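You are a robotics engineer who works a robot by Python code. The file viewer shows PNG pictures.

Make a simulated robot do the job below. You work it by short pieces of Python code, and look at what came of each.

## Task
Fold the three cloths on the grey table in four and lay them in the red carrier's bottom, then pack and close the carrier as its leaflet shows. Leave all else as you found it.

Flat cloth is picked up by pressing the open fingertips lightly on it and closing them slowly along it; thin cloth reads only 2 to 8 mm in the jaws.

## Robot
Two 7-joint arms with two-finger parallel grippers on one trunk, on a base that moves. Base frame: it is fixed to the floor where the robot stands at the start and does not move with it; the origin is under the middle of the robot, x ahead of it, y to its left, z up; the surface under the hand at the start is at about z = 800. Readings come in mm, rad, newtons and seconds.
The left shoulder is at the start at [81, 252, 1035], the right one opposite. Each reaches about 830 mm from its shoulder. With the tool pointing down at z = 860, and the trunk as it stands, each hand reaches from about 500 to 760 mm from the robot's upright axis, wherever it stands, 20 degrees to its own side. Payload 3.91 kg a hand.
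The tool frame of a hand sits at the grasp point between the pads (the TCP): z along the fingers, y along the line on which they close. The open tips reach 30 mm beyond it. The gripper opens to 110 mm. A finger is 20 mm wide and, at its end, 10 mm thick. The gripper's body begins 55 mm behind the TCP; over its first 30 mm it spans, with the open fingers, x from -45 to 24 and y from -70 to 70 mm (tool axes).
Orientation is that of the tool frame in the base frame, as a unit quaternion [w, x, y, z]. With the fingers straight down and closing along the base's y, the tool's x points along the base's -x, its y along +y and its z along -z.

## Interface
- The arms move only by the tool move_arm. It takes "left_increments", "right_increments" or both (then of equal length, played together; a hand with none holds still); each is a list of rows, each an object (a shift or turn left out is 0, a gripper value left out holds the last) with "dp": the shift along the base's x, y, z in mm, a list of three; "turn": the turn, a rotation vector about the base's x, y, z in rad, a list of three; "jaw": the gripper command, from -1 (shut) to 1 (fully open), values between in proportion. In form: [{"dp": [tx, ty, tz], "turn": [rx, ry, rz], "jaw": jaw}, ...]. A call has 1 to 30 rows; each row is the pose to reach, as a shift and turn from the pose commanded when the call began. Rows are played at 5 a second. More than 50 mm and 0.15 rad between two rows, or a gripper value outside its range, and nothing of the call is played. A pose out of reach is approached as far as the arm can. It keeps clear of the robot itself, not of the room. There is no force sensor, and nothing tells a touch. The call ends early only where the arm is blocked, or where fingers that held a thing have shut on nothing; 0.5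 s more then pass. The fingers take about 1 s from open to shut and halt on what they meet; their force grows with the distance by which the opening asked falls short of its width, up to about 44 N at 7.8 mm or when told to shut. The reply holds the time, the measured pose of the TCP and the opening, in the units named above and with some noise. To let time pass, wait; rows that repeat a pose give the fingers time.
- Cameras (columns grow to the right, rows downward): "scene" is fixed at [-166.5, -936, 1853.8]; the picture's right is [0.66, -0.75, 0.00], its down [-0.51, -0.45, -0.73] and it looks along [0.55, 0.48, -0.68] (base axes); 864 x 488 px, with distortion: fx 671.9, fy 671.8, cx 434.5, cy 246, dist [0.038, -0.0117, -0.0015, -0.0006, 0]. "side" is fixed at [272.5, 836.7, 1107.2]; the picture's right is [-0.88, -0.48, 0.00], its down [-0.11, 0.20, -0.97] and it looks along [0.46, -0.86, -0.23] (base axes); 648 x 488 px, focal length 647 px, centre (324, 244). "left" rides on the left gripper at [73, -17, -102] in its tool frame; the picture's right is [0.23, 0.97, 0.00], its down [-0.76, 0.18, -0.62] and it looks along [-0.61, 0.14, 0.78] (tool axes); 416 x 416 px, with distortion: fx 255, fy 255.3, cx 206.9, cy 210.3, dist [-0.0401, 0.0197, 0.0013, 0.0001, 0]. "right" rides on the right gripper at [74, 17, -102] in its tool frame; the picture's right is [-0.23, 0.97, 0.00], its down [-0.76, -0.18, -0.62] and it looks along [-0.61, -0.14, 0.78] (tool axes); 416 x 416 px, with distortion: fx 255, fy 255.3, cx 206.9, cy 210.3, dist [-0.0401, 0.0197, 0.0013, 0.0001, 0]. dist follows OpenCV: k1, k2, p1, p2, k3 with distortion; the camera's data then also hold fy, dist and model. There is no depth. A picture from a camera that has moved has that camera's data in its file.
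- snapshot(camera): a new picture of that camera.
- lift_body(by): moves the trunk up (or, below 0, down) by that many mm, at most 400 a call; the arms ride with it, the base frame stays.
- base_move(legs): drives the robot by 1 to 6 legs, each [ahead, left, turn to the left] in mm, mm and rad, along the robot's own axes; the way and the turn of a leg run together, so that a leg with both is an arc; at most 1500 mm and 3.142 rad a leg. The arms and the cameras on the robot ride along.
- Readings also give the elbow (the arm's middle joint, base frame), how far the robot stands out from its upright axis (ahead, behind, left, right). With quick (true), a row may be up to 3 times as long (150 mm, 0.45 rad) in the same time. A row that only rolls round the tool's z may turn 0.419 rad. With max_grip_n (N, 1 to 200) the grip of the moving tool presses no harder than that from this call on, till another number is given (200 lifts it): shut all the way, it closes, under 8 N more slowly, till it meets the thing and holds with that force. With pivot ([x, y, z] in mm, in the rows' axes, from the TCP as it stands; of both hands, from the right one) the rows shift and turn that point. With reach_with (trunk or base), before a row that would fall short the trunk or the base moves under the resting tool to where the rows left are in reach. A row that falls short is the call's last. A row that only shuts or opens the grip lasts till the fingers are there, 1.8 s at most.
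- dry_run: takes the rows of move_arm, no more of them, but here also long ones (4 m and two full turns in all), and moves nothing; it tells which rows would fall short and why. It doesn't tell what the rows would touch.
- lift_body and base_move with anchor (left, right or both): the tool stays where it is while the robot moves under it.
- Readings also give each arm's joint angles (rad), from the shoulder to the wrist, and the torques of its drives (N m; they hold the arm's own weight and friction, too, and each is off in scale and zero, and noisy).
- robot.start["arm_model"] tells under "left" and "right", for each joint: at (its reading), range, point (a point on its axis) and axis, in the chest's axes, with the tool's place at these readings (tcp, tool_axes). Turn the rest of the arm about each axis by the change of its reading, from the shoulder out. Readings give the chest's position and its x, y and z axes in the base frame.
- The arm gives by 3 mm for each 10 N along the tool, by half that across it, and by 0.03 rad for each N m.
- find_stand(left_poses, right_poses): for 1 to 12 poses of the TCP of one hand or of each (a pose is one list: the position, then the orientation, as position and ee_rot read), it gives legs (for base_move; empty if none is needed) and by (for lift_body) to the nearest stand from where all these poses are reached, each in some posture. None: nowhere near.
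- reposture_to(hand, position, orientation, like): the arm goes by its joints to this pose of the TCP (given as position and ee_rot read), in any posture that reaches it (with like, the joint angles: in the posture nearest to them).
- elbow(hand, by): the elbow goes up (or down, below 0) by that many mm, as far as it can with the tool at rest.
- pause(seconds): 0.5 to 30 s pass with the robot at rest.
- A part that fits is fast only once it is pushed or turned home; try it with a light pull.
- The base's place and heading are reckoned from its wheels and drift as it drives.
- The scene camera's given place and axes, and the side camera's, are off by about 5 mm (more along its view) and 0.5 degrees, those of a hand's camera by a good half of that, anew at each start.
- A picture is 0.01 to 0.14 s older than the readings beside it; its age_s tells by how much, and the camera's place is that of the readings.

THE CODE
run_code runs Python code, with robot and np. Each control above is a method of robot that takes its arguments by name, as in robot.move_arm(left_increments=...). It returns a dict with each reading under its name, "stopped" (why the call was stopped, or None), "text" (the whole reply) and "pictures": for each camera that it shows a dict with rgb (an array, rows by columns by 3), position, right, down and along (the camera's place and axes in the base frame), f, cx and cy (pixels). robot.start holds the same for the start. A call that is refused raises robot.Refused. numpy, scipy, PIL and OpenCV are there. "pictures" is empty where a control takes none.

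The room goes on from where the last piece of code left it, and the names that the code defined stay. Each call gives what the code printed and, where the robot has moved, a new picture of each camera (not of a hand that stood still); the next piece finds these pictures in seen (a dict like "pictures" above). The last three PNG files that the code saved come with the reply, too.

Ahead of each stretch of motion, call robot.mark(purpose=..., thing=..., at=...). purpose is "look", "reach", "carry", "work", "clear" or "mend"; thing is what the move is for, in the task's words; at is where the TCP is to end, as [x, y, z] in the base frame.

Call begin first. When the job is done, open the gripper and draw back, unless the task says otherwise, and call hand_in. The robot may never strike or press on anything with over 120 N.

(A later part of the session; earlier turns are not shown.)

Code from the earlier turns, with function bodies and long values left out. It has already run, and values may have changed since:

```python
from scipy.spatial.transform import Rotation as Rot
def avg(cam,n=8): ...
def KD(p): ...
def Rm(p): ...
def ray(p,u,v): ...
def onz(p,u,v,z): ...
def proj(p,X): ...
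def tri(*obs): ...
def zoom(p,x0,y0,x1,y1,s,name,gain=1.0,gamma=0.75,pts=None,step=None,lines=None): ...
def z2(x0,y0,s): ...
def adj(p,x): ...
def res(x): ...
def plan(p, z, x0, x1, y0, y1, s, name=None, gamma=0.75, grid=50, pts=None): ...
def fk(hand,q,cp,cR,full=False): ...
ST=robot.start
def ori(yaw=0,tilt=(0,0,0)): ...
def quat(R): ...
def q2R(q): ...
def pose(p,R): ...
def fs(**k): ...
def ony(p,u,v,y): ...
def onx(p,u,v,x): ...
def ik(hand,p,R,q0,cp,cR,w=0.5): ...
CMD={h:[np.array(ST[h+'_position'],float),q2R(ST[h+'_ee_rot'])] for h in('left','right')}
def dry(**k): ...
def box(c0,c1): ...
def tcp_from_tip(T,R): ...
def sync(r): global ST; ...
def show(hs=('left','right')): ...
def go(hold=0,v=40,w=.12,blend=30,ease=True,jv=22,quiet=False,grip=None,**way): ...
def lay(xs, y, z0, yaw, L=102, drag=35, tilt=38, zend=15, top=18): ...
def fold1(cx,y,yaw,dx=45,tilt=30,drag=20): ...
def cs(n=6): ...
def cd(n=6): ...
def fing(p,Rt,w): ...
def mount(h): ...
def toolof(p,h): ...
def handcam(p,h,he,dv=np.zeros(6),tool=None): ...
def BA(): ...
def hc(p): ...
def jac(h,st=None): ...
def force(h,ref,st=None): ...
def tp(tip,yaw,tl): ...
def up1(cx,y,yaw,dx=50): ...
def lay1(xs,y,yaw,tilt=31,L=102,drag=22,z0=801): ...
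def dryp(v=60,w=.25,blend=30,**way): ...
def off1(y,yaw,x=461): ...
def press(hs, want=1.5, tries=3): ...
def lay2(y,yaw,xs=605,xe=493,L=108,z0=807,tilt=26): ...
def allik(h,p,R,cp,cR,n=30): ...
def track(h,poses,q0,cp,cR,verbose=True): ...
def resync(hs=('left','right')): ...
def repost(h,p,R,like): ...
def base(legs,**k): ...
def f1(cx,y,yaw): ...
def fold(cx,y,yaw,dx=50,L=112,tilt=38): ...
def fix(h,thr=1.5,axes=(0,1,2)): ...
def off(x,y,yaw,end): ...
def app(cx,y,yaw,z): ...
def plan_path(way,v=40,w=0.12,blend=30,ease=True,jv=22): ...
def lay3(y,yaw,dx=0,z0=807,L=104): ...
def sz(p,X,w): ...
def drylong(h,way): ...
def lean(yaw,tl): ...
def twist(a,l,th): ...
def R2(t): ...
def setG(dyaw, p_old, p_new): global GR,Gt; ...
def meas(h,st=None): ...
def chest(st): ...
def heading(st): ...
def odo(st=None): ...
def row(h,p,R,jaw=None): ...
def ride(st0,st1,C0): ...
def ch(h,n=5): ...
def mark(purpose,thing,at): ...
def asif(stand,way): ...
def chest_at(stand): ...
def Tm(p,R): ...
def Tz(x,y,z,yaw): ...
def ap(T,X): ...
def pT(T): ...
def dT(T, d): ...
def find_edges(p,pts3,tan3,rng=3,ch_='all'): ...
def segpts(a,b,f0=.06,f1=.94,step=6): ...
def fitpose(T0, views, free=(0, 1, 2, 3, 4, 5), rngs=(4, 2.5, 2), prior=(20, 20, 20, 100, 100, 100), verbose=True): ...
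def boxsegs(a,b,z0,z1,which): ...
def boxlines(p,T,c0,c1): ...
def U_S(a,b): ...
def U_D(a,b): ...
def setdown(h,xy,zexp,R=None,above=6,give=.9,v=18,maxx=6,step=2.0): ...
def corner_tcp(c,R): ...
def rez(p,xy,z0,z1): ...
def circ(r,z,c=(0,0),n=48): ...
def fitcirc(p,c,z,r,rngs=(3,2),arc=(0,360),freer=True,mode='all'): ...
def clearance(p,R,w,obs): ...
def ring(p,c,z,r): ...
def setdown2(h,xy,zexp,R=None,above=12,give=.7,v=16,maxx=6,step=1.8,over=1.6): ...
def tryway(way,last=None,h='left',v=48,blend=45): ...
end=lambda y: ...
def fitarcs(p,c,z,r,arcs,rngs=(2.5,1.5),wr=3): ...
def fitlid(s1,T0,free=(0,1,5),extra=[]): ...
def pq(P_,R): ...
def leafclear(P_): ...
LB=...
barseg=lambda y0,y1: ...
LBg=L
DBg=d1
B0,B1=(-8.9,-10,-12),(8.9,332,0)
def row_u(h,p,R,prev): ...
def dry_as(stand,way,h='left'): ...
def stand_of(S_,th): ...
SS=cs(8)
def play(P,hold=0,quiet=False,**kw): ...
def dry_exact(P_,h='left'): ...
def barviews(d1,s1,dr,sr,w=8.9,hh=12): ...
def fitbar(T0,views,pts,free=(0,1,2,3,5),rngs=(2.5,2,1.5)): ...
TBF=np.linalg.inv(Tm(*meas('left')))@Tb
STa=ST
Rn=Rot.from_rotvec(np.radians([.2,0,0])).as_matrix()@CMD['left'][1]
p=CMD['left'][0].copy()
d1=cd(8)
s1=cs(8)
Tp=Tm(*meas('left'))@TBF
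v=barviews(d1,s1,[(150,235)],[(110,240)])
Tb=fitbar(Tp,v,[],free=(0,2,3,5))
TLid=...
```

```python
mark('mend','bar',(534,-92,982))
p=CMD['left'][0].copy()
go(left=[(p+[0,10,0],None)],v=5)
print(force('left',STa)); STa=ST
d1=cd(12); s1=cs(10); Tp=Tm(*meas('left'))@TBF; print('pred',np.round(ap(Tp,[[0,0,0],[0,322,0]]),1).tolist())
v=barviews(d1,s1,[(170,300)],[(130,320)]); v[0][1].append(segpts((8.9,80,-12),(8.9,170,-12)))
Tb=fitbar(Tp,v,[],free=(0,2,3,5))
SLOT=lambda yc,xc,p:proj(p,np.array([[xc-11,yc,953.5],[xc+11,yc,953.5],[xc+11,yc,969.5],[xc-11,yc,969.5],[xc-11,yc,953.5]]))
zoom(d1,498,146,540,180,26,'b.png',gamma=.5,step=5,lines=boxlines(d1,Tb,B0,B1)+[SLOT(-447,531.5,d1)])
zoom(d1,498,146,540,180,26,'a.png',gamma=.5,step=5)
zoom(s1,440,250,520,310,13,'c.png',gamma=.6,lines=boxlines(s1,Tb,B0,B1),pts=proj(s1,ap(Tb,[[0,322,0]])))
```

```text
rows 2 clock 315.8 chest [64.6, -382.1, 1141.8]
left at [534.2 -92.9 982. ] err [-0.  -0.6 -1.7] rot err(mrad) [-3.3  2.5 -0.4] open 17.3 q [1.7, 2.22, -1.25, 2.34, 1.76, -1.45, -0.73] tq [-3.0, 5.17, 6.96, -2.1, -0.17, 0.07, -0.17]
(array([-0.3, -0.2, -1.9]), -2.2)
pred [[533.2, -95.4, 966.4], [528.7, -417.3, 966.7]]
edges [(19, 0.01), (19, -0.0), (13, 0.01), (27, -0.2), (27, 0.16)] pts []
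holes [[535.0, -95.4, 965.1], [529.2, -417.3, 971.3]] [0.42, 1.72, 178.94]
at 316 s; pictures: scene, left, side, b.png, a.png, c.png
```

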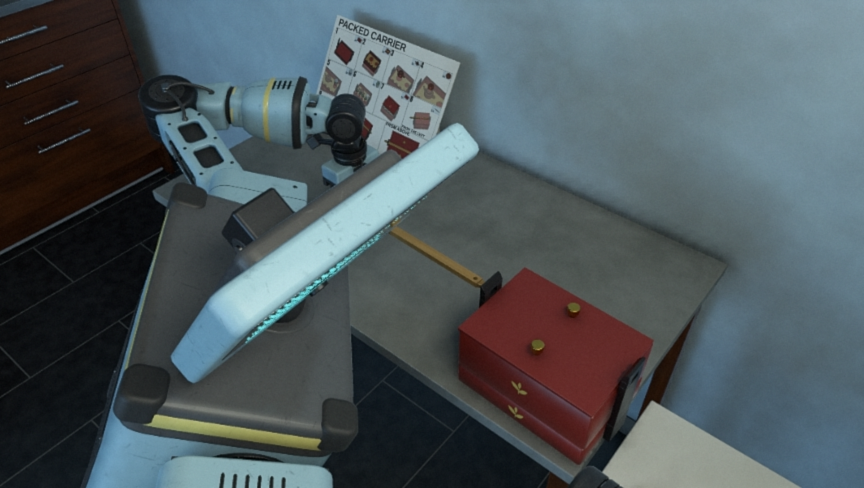

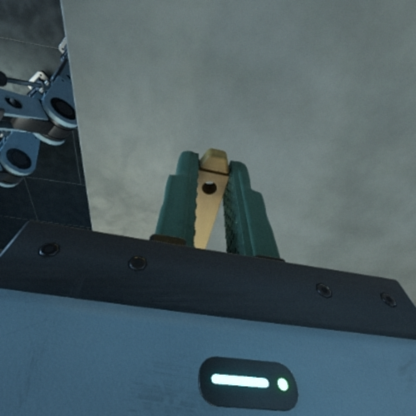

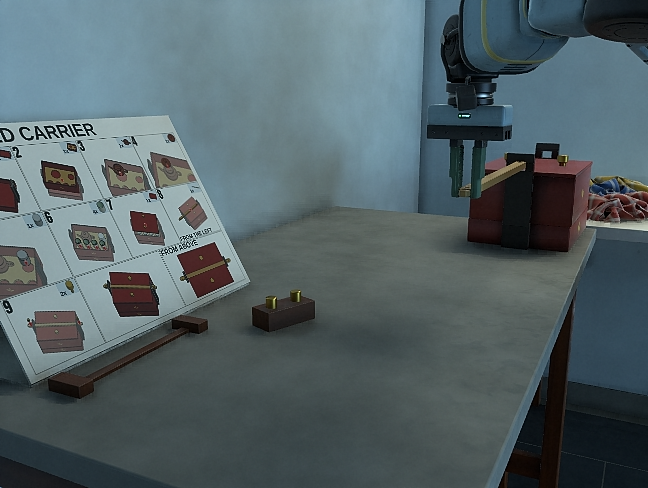

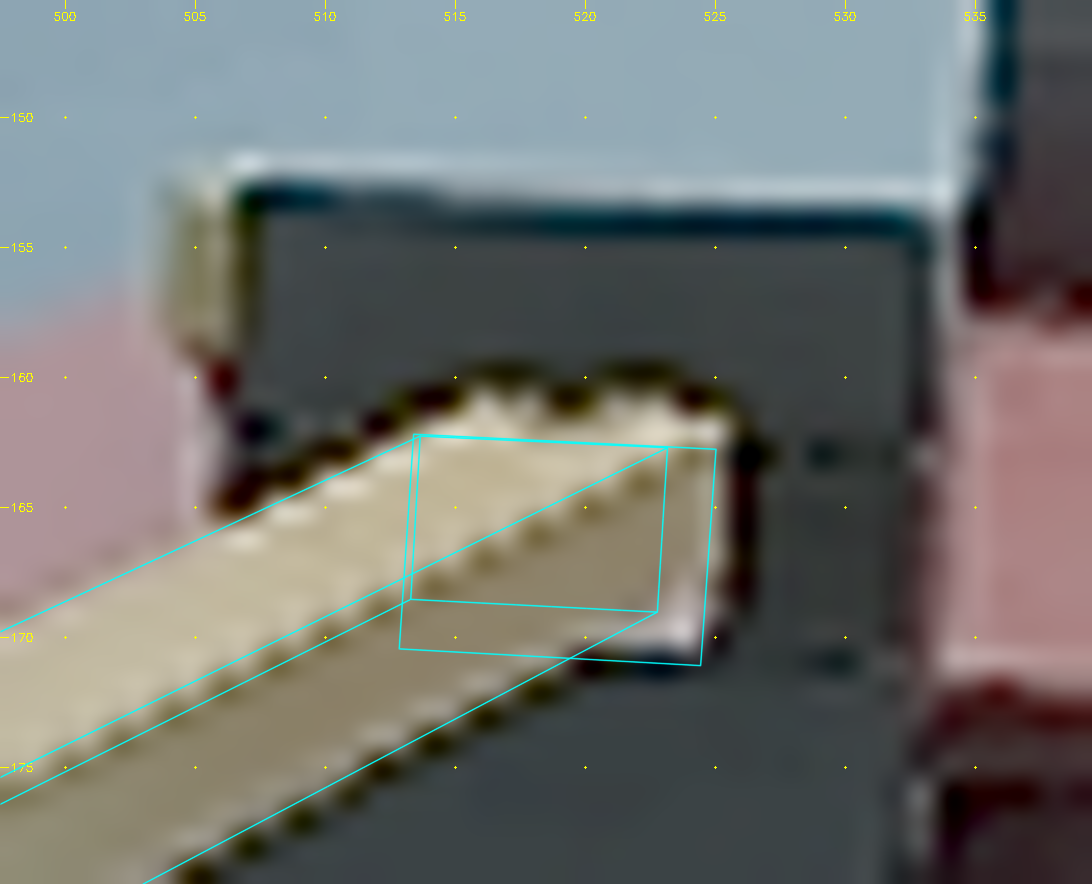

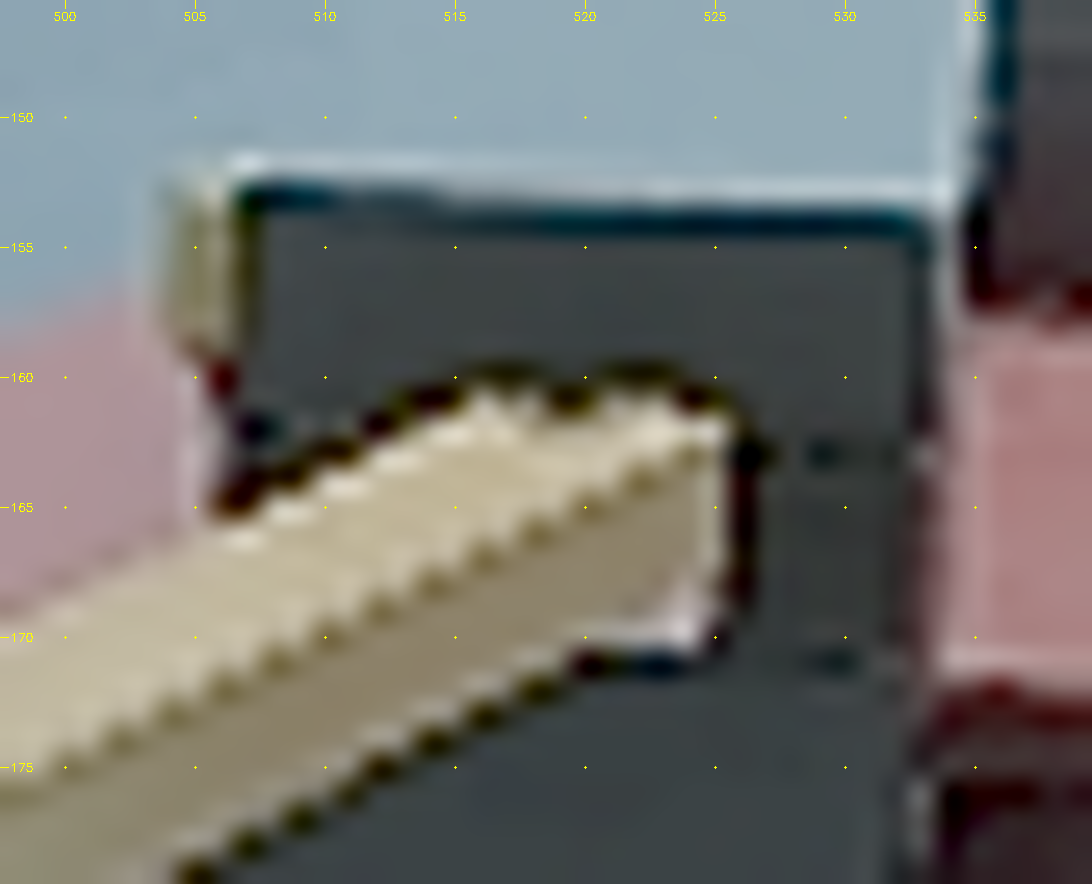

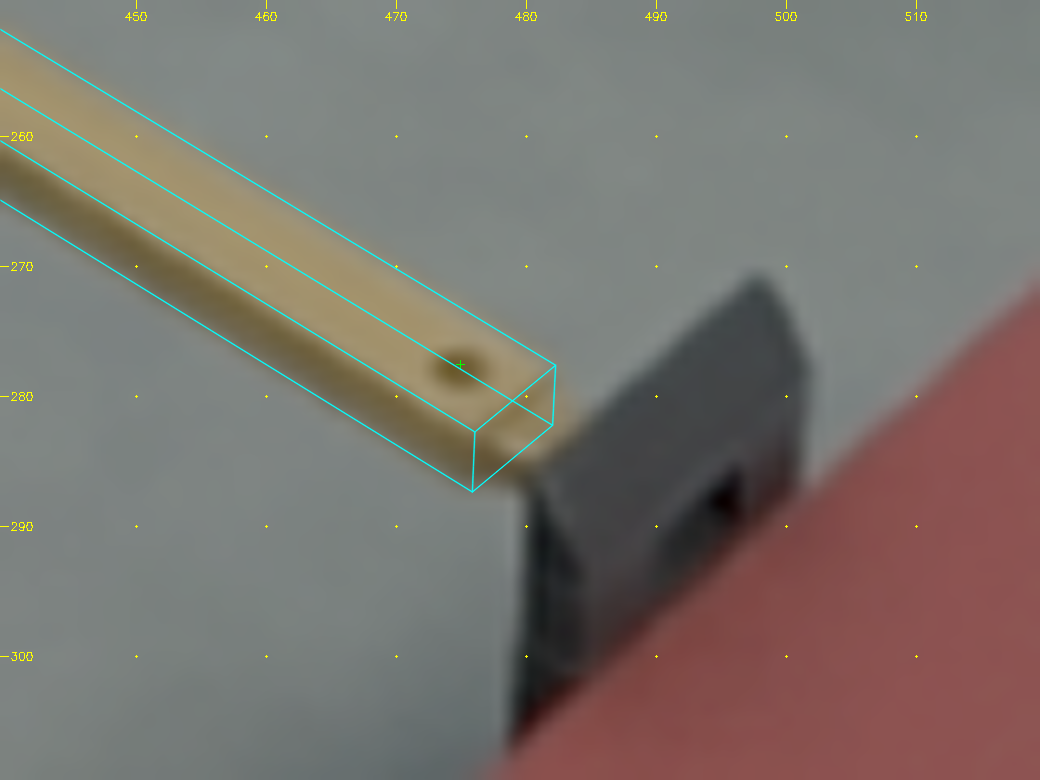

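```python
def bar_from(rear,front):
    rear=np.array(rear,float); y=np.array(front,float)-rear; y/=np.linalg.norm(y); x=np.cross(y,[0,0,1]); x/=np.linalg.norm(x); return Tm(rear,np.c_[x,y,np.cross(x,y)])
TBF=np.linalg.inv(Tm(*meas('left')))@bar_from((533.6,-96,966.2),(527.5,-418,972.8))
def barnow(): return ap(Tm(*meas('left'))@TBF,[[0,0,0],[0,322,0],[0,341,0]])
def aim(rear,front,rot=True):
    Tn=bar_from(rear,front)@np.linalg.inv(TBF); pm,Rm_=meas('left')
    return CMD['left'][0]+Tn[:3,3]-pm, Tn[:3,:3]@Rm_.T@CMD['left'][1]
pn,Rn=aim((532.6,-97,967.3),(531.6,-419,967.3)); print(pn-CMD['left'][0],Rot.from_matrix(Rn@CMD['left'][1].T).as_rotvec(degrees=True))
go(left=[(pn,Rn)],v=3,w=.008)
print(barnow())
def sideview(name='b.png',yc=-447,xc=531.5,box=(498,146,540,180),s=26):
    d=cd(14); T=Tm(*meas('left'))@TBF
    zoom(d,*box,s,name,gamma=.5,step=5,lines=boxlines(d,T,B0,B1)+[SLOT(yc,xc,d)]); zoom(d,*box,s,'a.png',gamma=.5,step=5); return d,T
d1,T_=sideview(); s1=cs(8)
zoom(s1,440,250,520,310,13,'c.png',gamma=.6,lines=boxlines(s1,T_,B0,B1),pts=proj(s1,ap(T_,[[0,322,0]])))
```

```text
[-1.  -1.3  1.2] [ 1.2 -0.   0.9]
rows 5 clock 316.9 chest [64.7, -382.2, 1141.8]
left at [533.5 -94.  982.7] err [ 0.3 -0.3 -2.2] rot err(mrad) [-5.4  1.7  2.2] open 17.3 q [1.68, 2.22, -1.24, 2.35, 1.75, -1.46, -0.7] tq [-2.37, 4.82, 7.26, -2.44, -0.11, -0.02, -0.2]
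[[ 532.9  -96.8  966.8]
 [ 532.7 -418.8  967.5]
 [ 532.7 -437.8  967.5]]
at 317 s; pictures: scene, side, b.png, a.png, c.png
```

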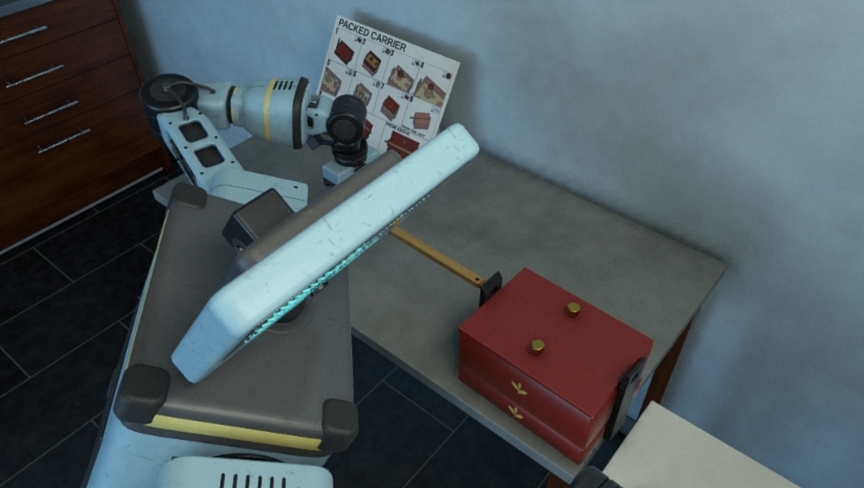

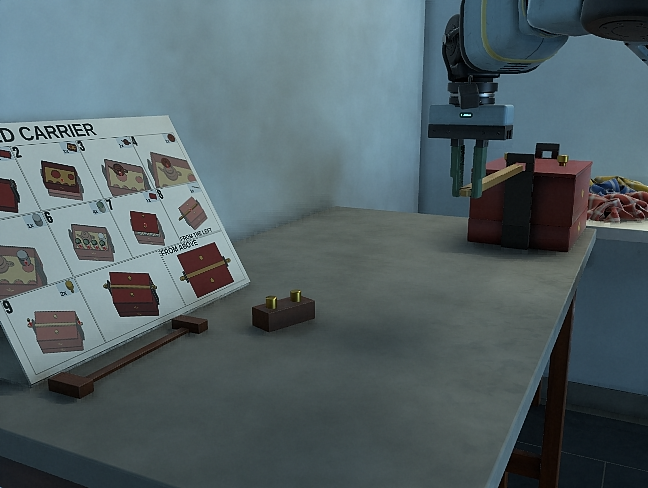

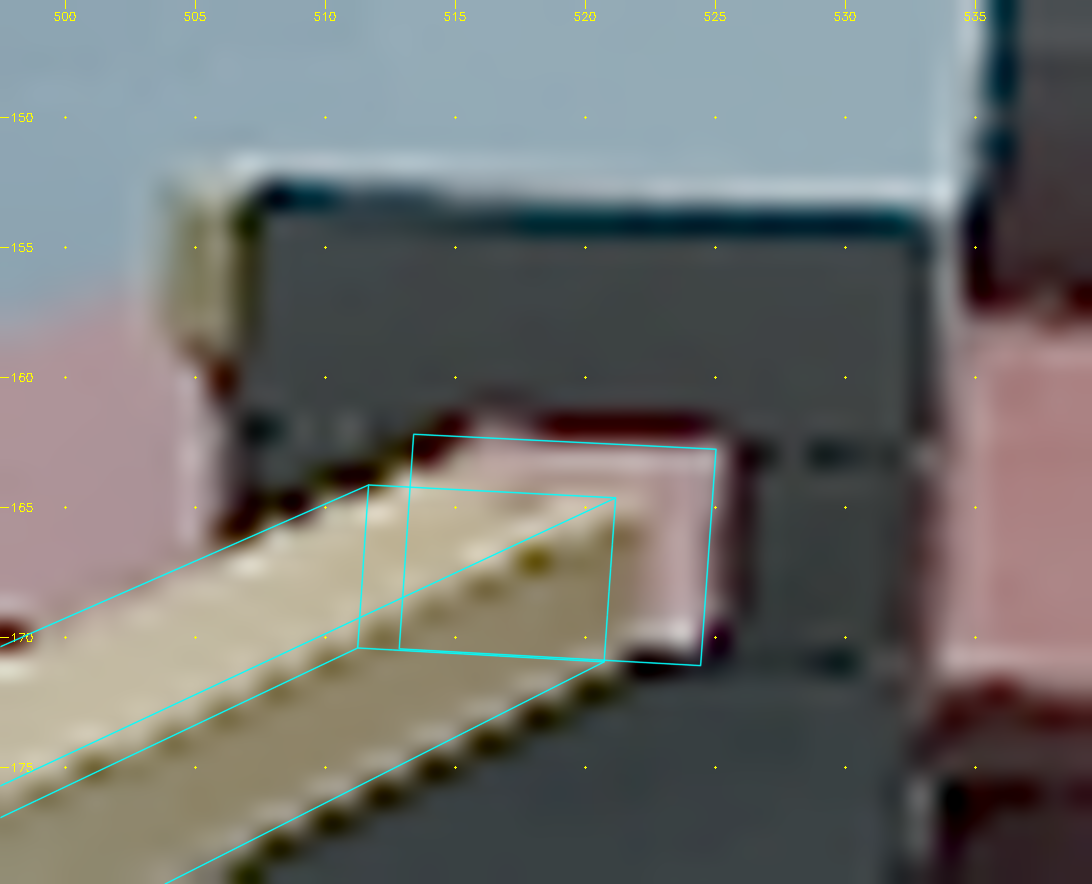

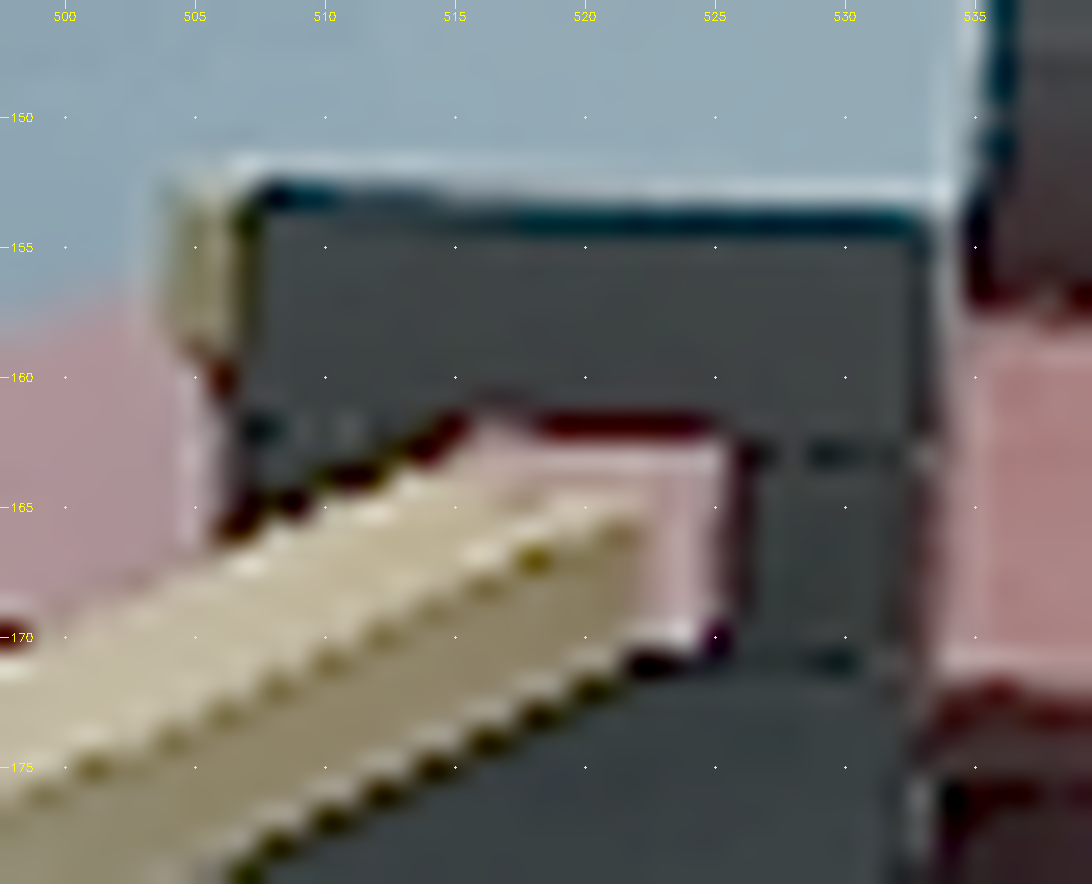

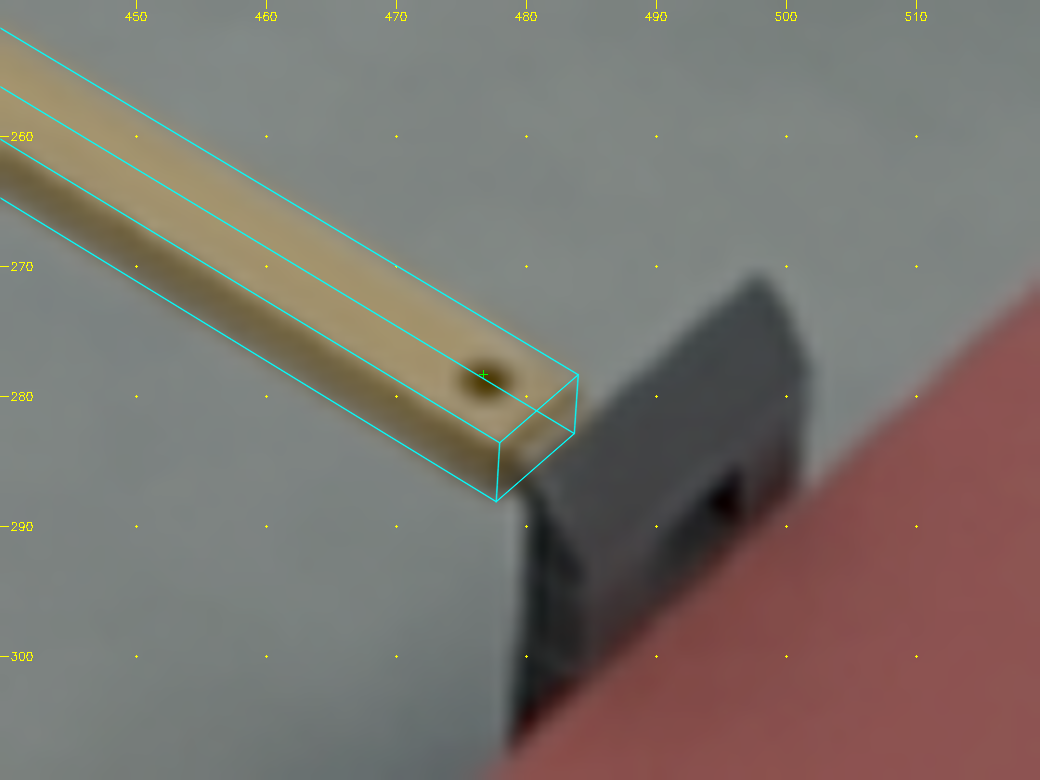

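```python
def slide(steps,dx=0,dz=0,thr=1.0,v=8):
    tot=sum(steps)
    for s_ in steps:
        go(left=[(CMD['left'][0]+[dx*s_/tot,-s_,dz*s_/tot],None)],v=v,quiet=True)
        e=meas('left')[0]-CMD['left'][0]; b=barnow()
        print('tip',b[2].round(1),'err',e.round(1),'F',force('left',STa)[0].round(1))
        if e[1]>thr: print('resistance'); return False
    return True
mark('work','bar',(532,-433,983))
ok=slide([6,5,5,6,8],dz=-.5)
d1,T_=sideview(); s1=cs(8)
zoom(s1,440,250,520,310,13,'c.png',gamma=.6,lines=boxlines(s1,T_,B0,B1),pts=proj(s1,ap(T_,[[0,322,0]])))
```

```text
tip [ 532.4 -443.4  967.8] err [-0.1  0.  -2.3] F [-1.2  1.2  0.4]
tip [ 532.6 -448.9  967. ] err [ 0.2 -0.5 -2.5] F [-0.4  1.6 -0.8]
tip [ 532.2 -453.5  967.3] err [-0.3 -0.1 -2.1] F [-0.9  2.3  1.3]
tip [ 532.  -459.6  967.8] err [-0.4 -0.2 -1.5] F [-1.   0.7 -2.5]
tip [ 532.  -468.3  968.1] err [-0.5 -0.8 -1.6] F [-0.7  1.6 -1.7]
at 320 s; pictures: scene, left, side, b.png, a.png, c.png
```

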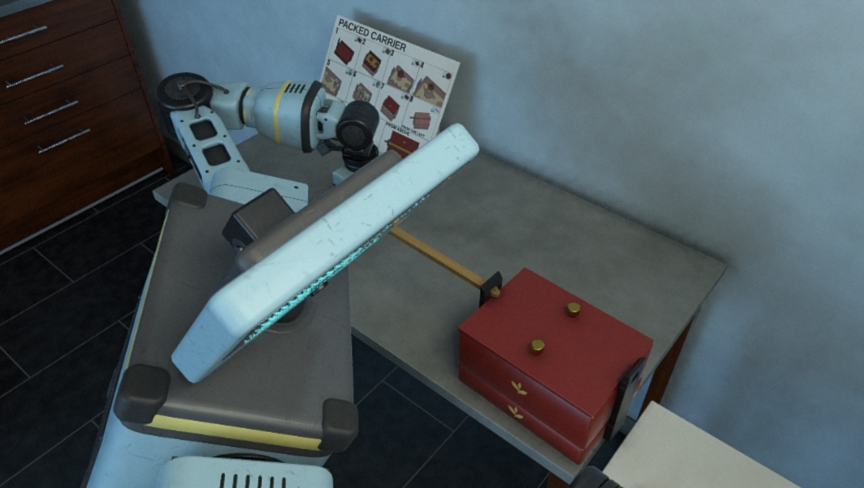

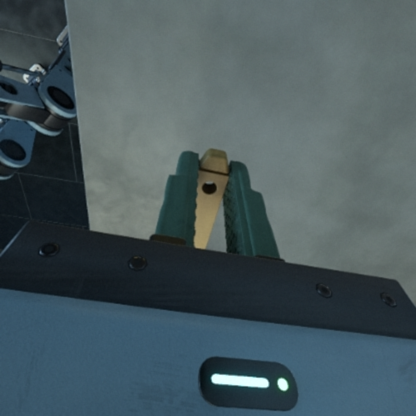

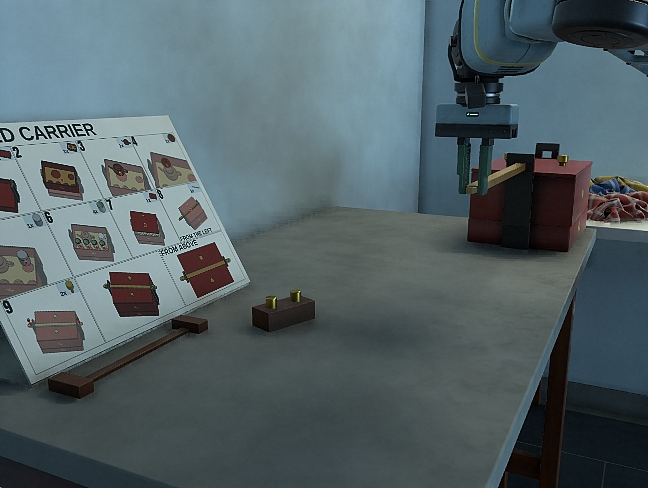

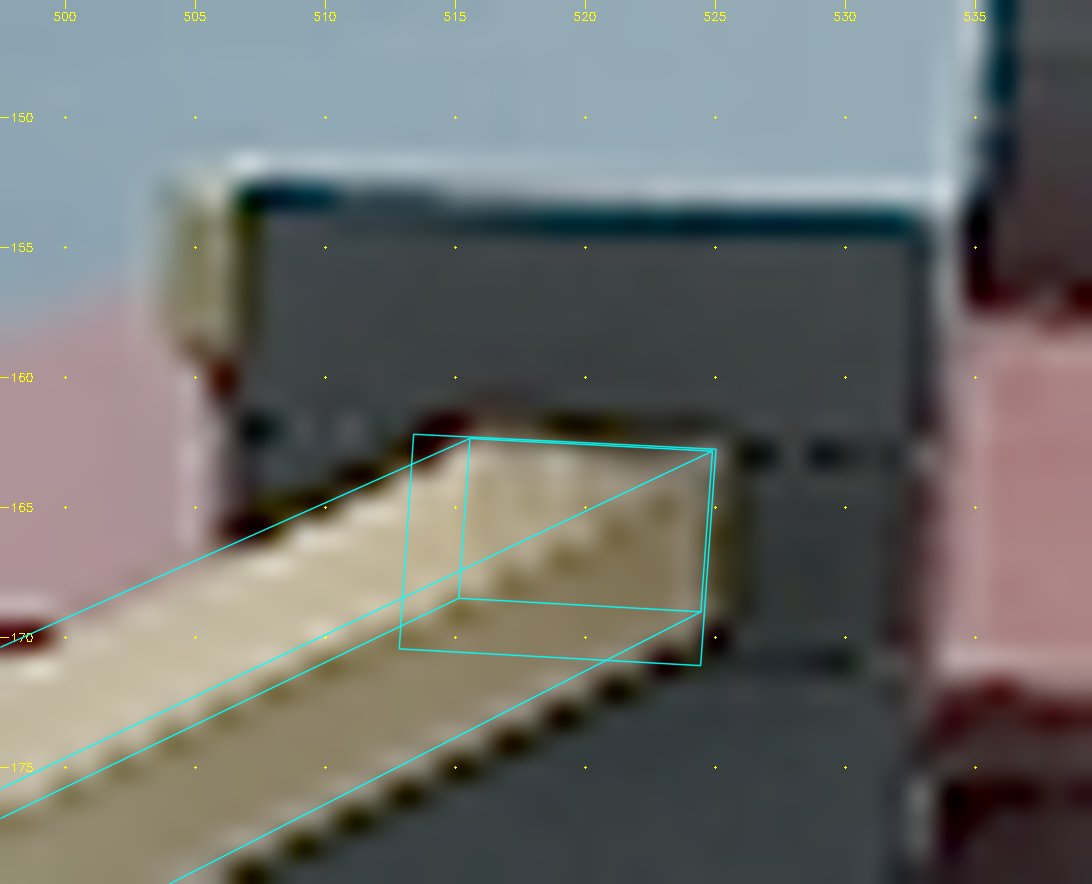

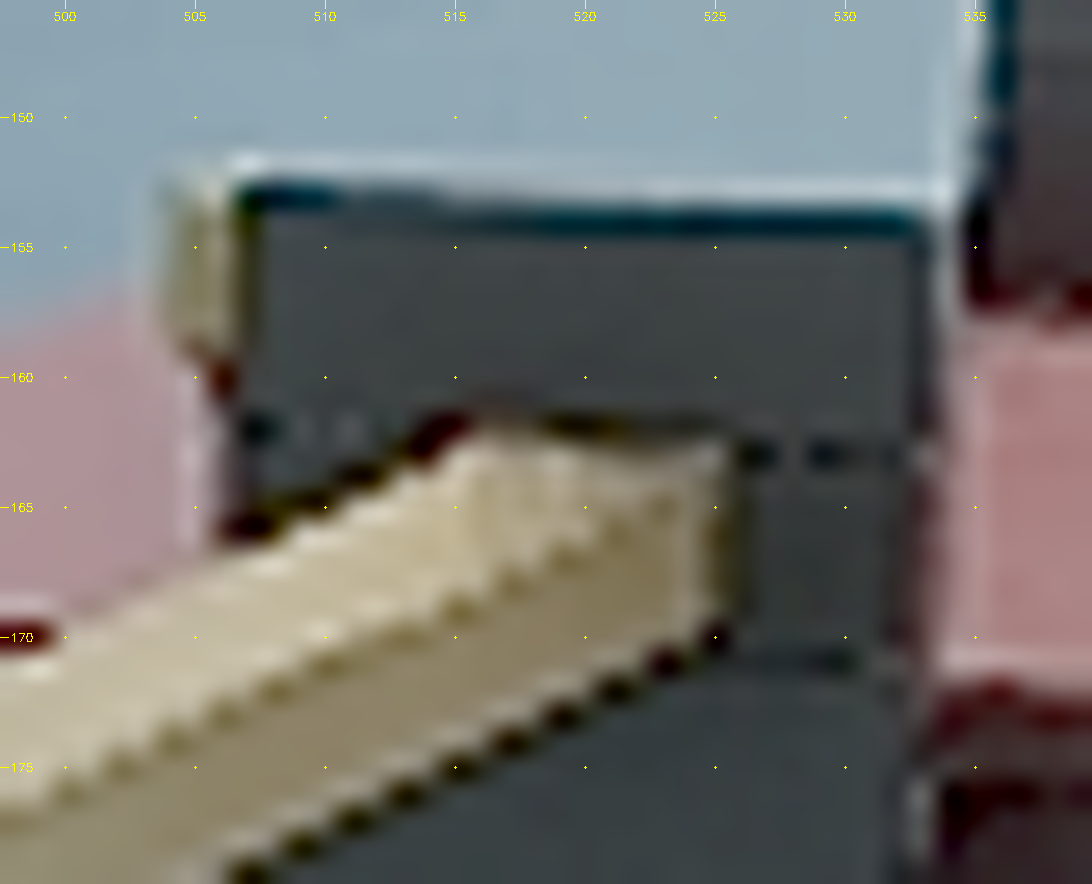

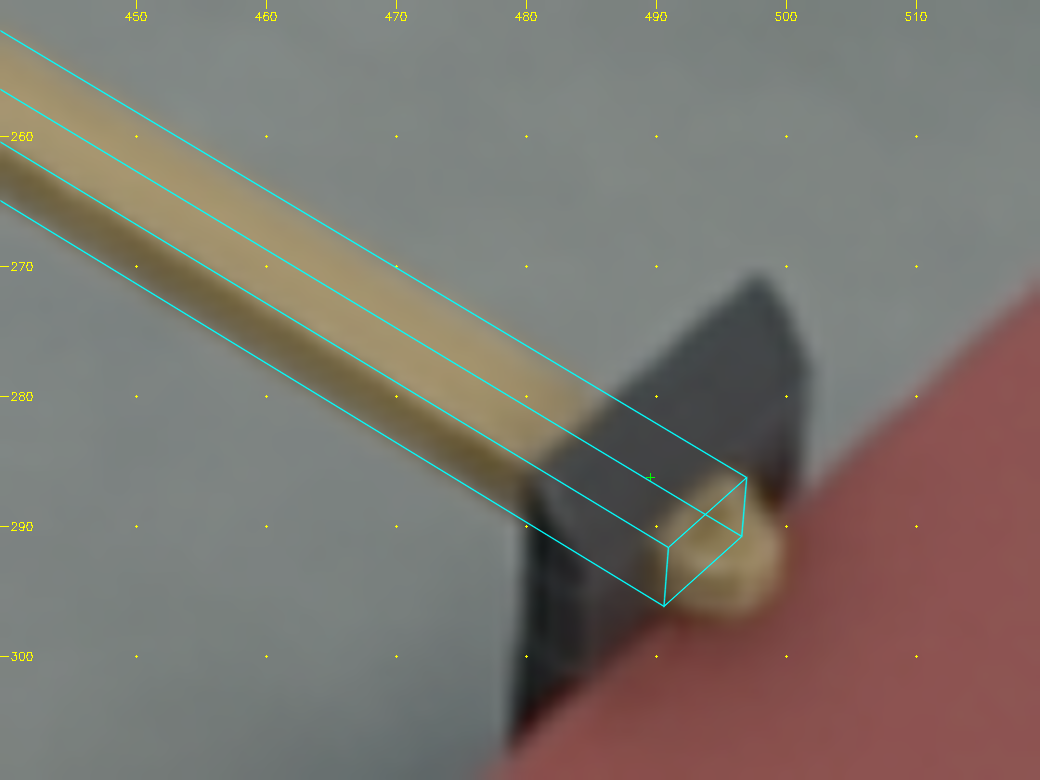

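```python
R_=CMD['left'][1]; p=CMD['left'][0]
print(dry_as(None,[(p+[0,-k,0],R_) for k in range(30,330,30)]))
ok=slide([45,75],dz=0,v=22)
d1=cd(10); s1=cs(10); T_=Tm(*meas('left'))@TBF
zoom(d1,465,140,570,200,11,'b.png',gamma=.5,lines=boxlines(d1,T_,B0,B1)+[SLOT(-447,531.5,d1),SLOT(-729,530,d1)])
zoom(s1,440,240,660,400,5.2,'c.png',gamma=.6,lines=boxlines(s1,T_,B0,B1),pts=proj(s1,ap(T_,[[0,322,0]])))
fitpose(TLid,[(s1,boxsegs(99.2,134,-7,0,[('tf',.03,.97),('tl',.03,.25),('tl',.68,.95)]),'red')],free=(0,1,5),rngs=(3,2)); print(barnow()); show(['left'])
```

```text
every row is in reach
tip [ 532.1 -513.2  966.9] err [-0.4 -0.8 -2.3] F [ 1.2  0.2 -6.6]
tip [ 533.4 -588.2  967.8] err [-0.1 -0.8 -2.4] F [  2.5   1.4 -13.5]
fit ([530.1, -592.8, 952.0], [0.0, 0.0, 0.01]) shift [0.  0.  0.  0.  0.  0.1] edge residuals [(41, 0.0), (7, 0.19), (8, -0.08)]
[[ 532.6 -247.3  966.2]
 [ 533.3 -569.2  967.7]
 [ 533.4 -588.2  967.8]]
left at [ 533.2 -244.4  982. ] err [-0.1 -0.8 -2.4] rot err(mrad) [-8.2  1.6  5. ] open 17.3 q [1.6, 1.69, -1.0, 2.4, 1.7, -1.62, -0.12] tq [3.35, 5.41, 7.25, -1.48, -0.19, 0.09, -0.14]
at 323 s; pictures: scene, left, side, b.png, c.png
```

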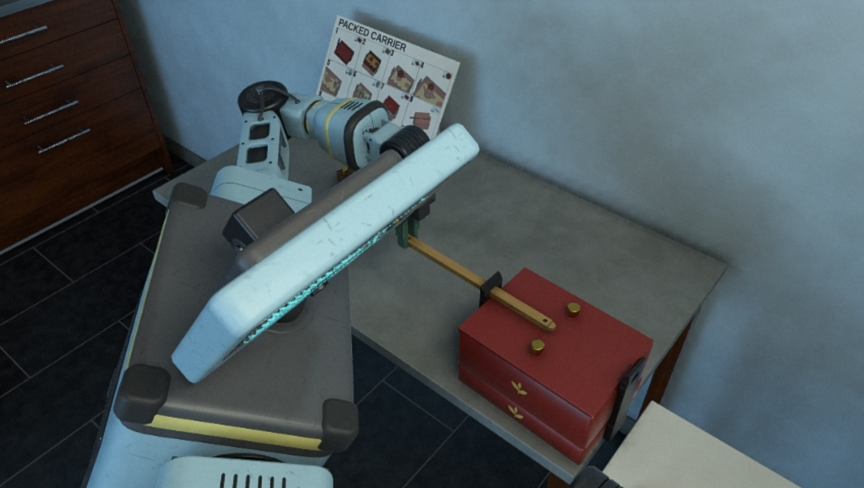

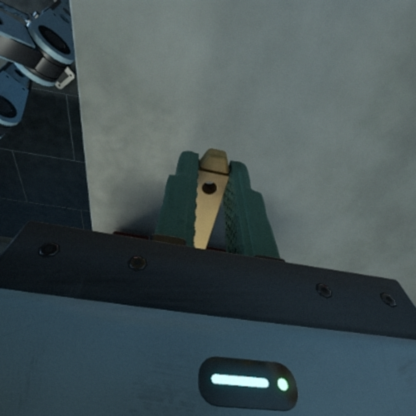

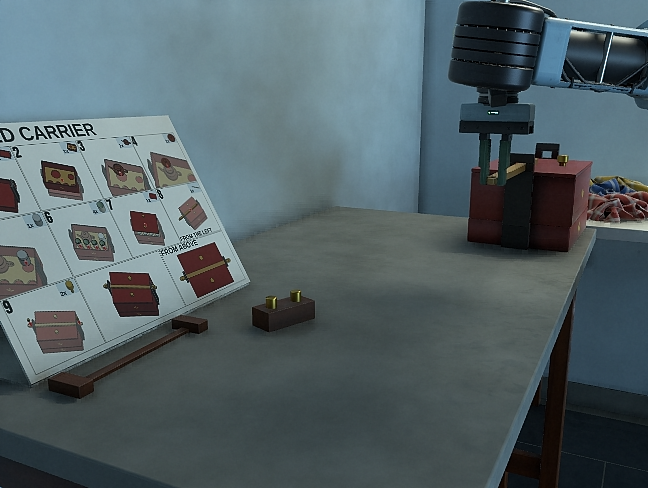

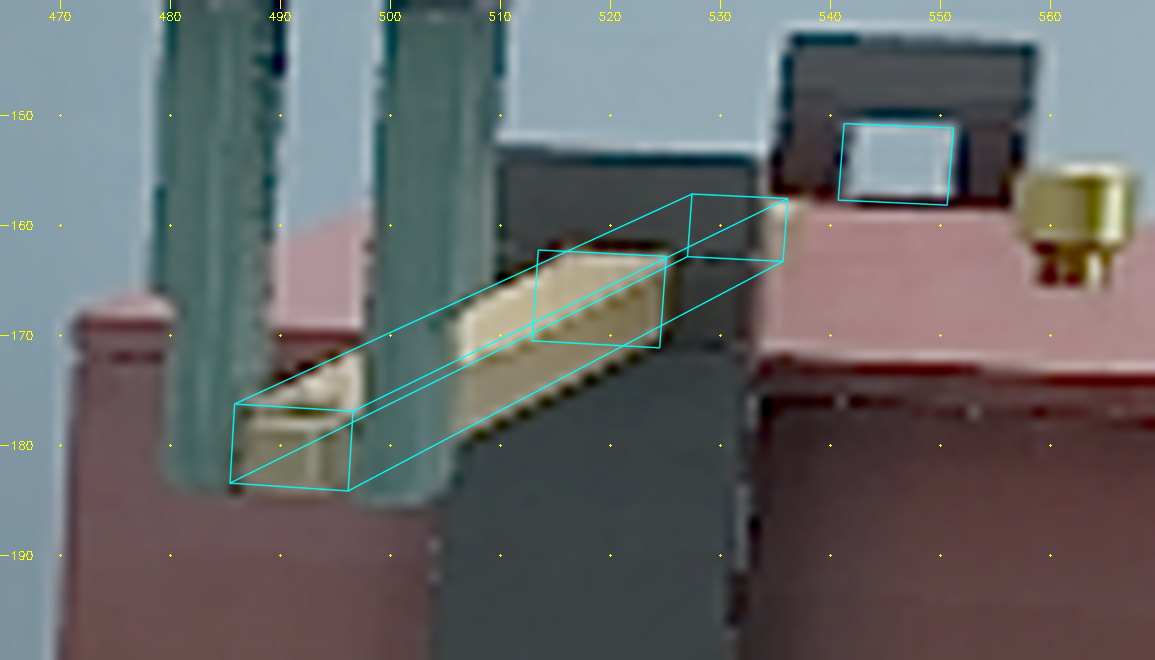

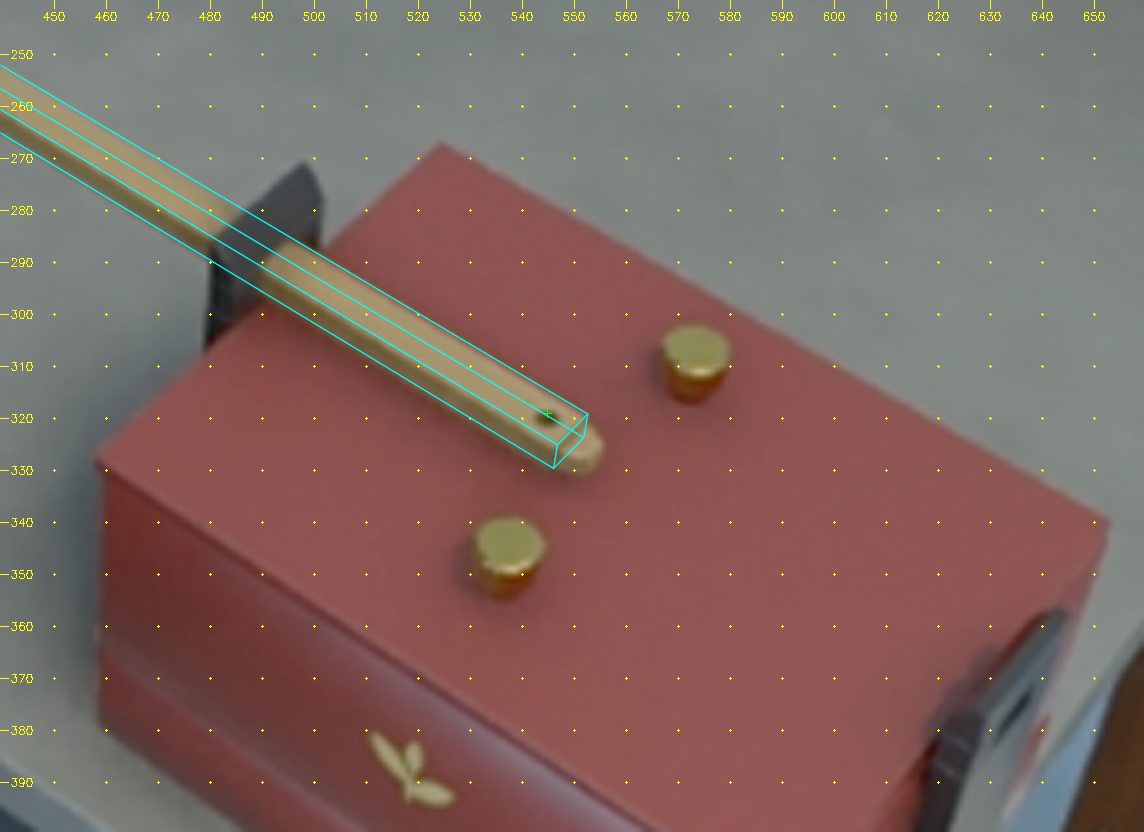

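```python
pn,Rn=aim((532.6,-376,967.3),(531.0,-698,967.5)); print(pn-CMD['left'][0],Rot.from_matrix(Rn@CMD['left'][1].T).as_rotvec(degrees=True))
go(left=[(pn,Rn)],v=22); print(barnow())
d1=cd(14); s1=cs(10); T_=Tm(*meas('left'))@TBF
zoom(d1,525,138,567,172,26,'b.png',gamma=.5,step=5,lines=boxlines(d1,T_,B0,B1)+[SLOT(-729,530,d1)]); zoom(d1,525,138,567,172,26,'a.png',gamma=.5,step=5)
zoom(s1,570,325,660,400,12,'c.png',gamma=.6,lines=boxlines(s1,T_,B0,B1),pts=proj(s1,ap(T_,[[0,322,0]])))
_=fitpose(TLid,[(s1,boxsegs(99.2,134,-7,0,[('tf',.03,.97),('tl',.03,.25),('tl',.68,.95)]),'red')],free=(0,1,5),rngs=(3,2))
```

```text
[   0.  -128.8    1.2] [ 0.2  0.  -0.4]
rows 7 clock 324.8 chest [64.4, -382.2, 1141.1]
left at [ 532.7 -373.4  983.6] err [-0.6 -0.9 -1.9] rot err(mrad) [-3.9 -1.8  2.3] open 17.3 q [1.71, 1.16, -1.03, 2.24, 1.61, -1.84, 0.19] tq [9.9, 3.94, 7.78, -0.78, -0.23, 0.16, -0.13]
[[ 532.1 -376.   967.7]
 [ 529.6 -698.   966.5]
 [ 529.5 -717.   966.5]]
fit ([530.0, -592.9, 952.0], [0.0, 0.0, 0.03]) shift [-0.  -0.1  0.   0.   0.   0.4] edge residuals [(41, -0.0), (7, 0.08), (8, -0.06)]
at 325 s; pictures: scene, left, side, b.png, a.png, c.png
```

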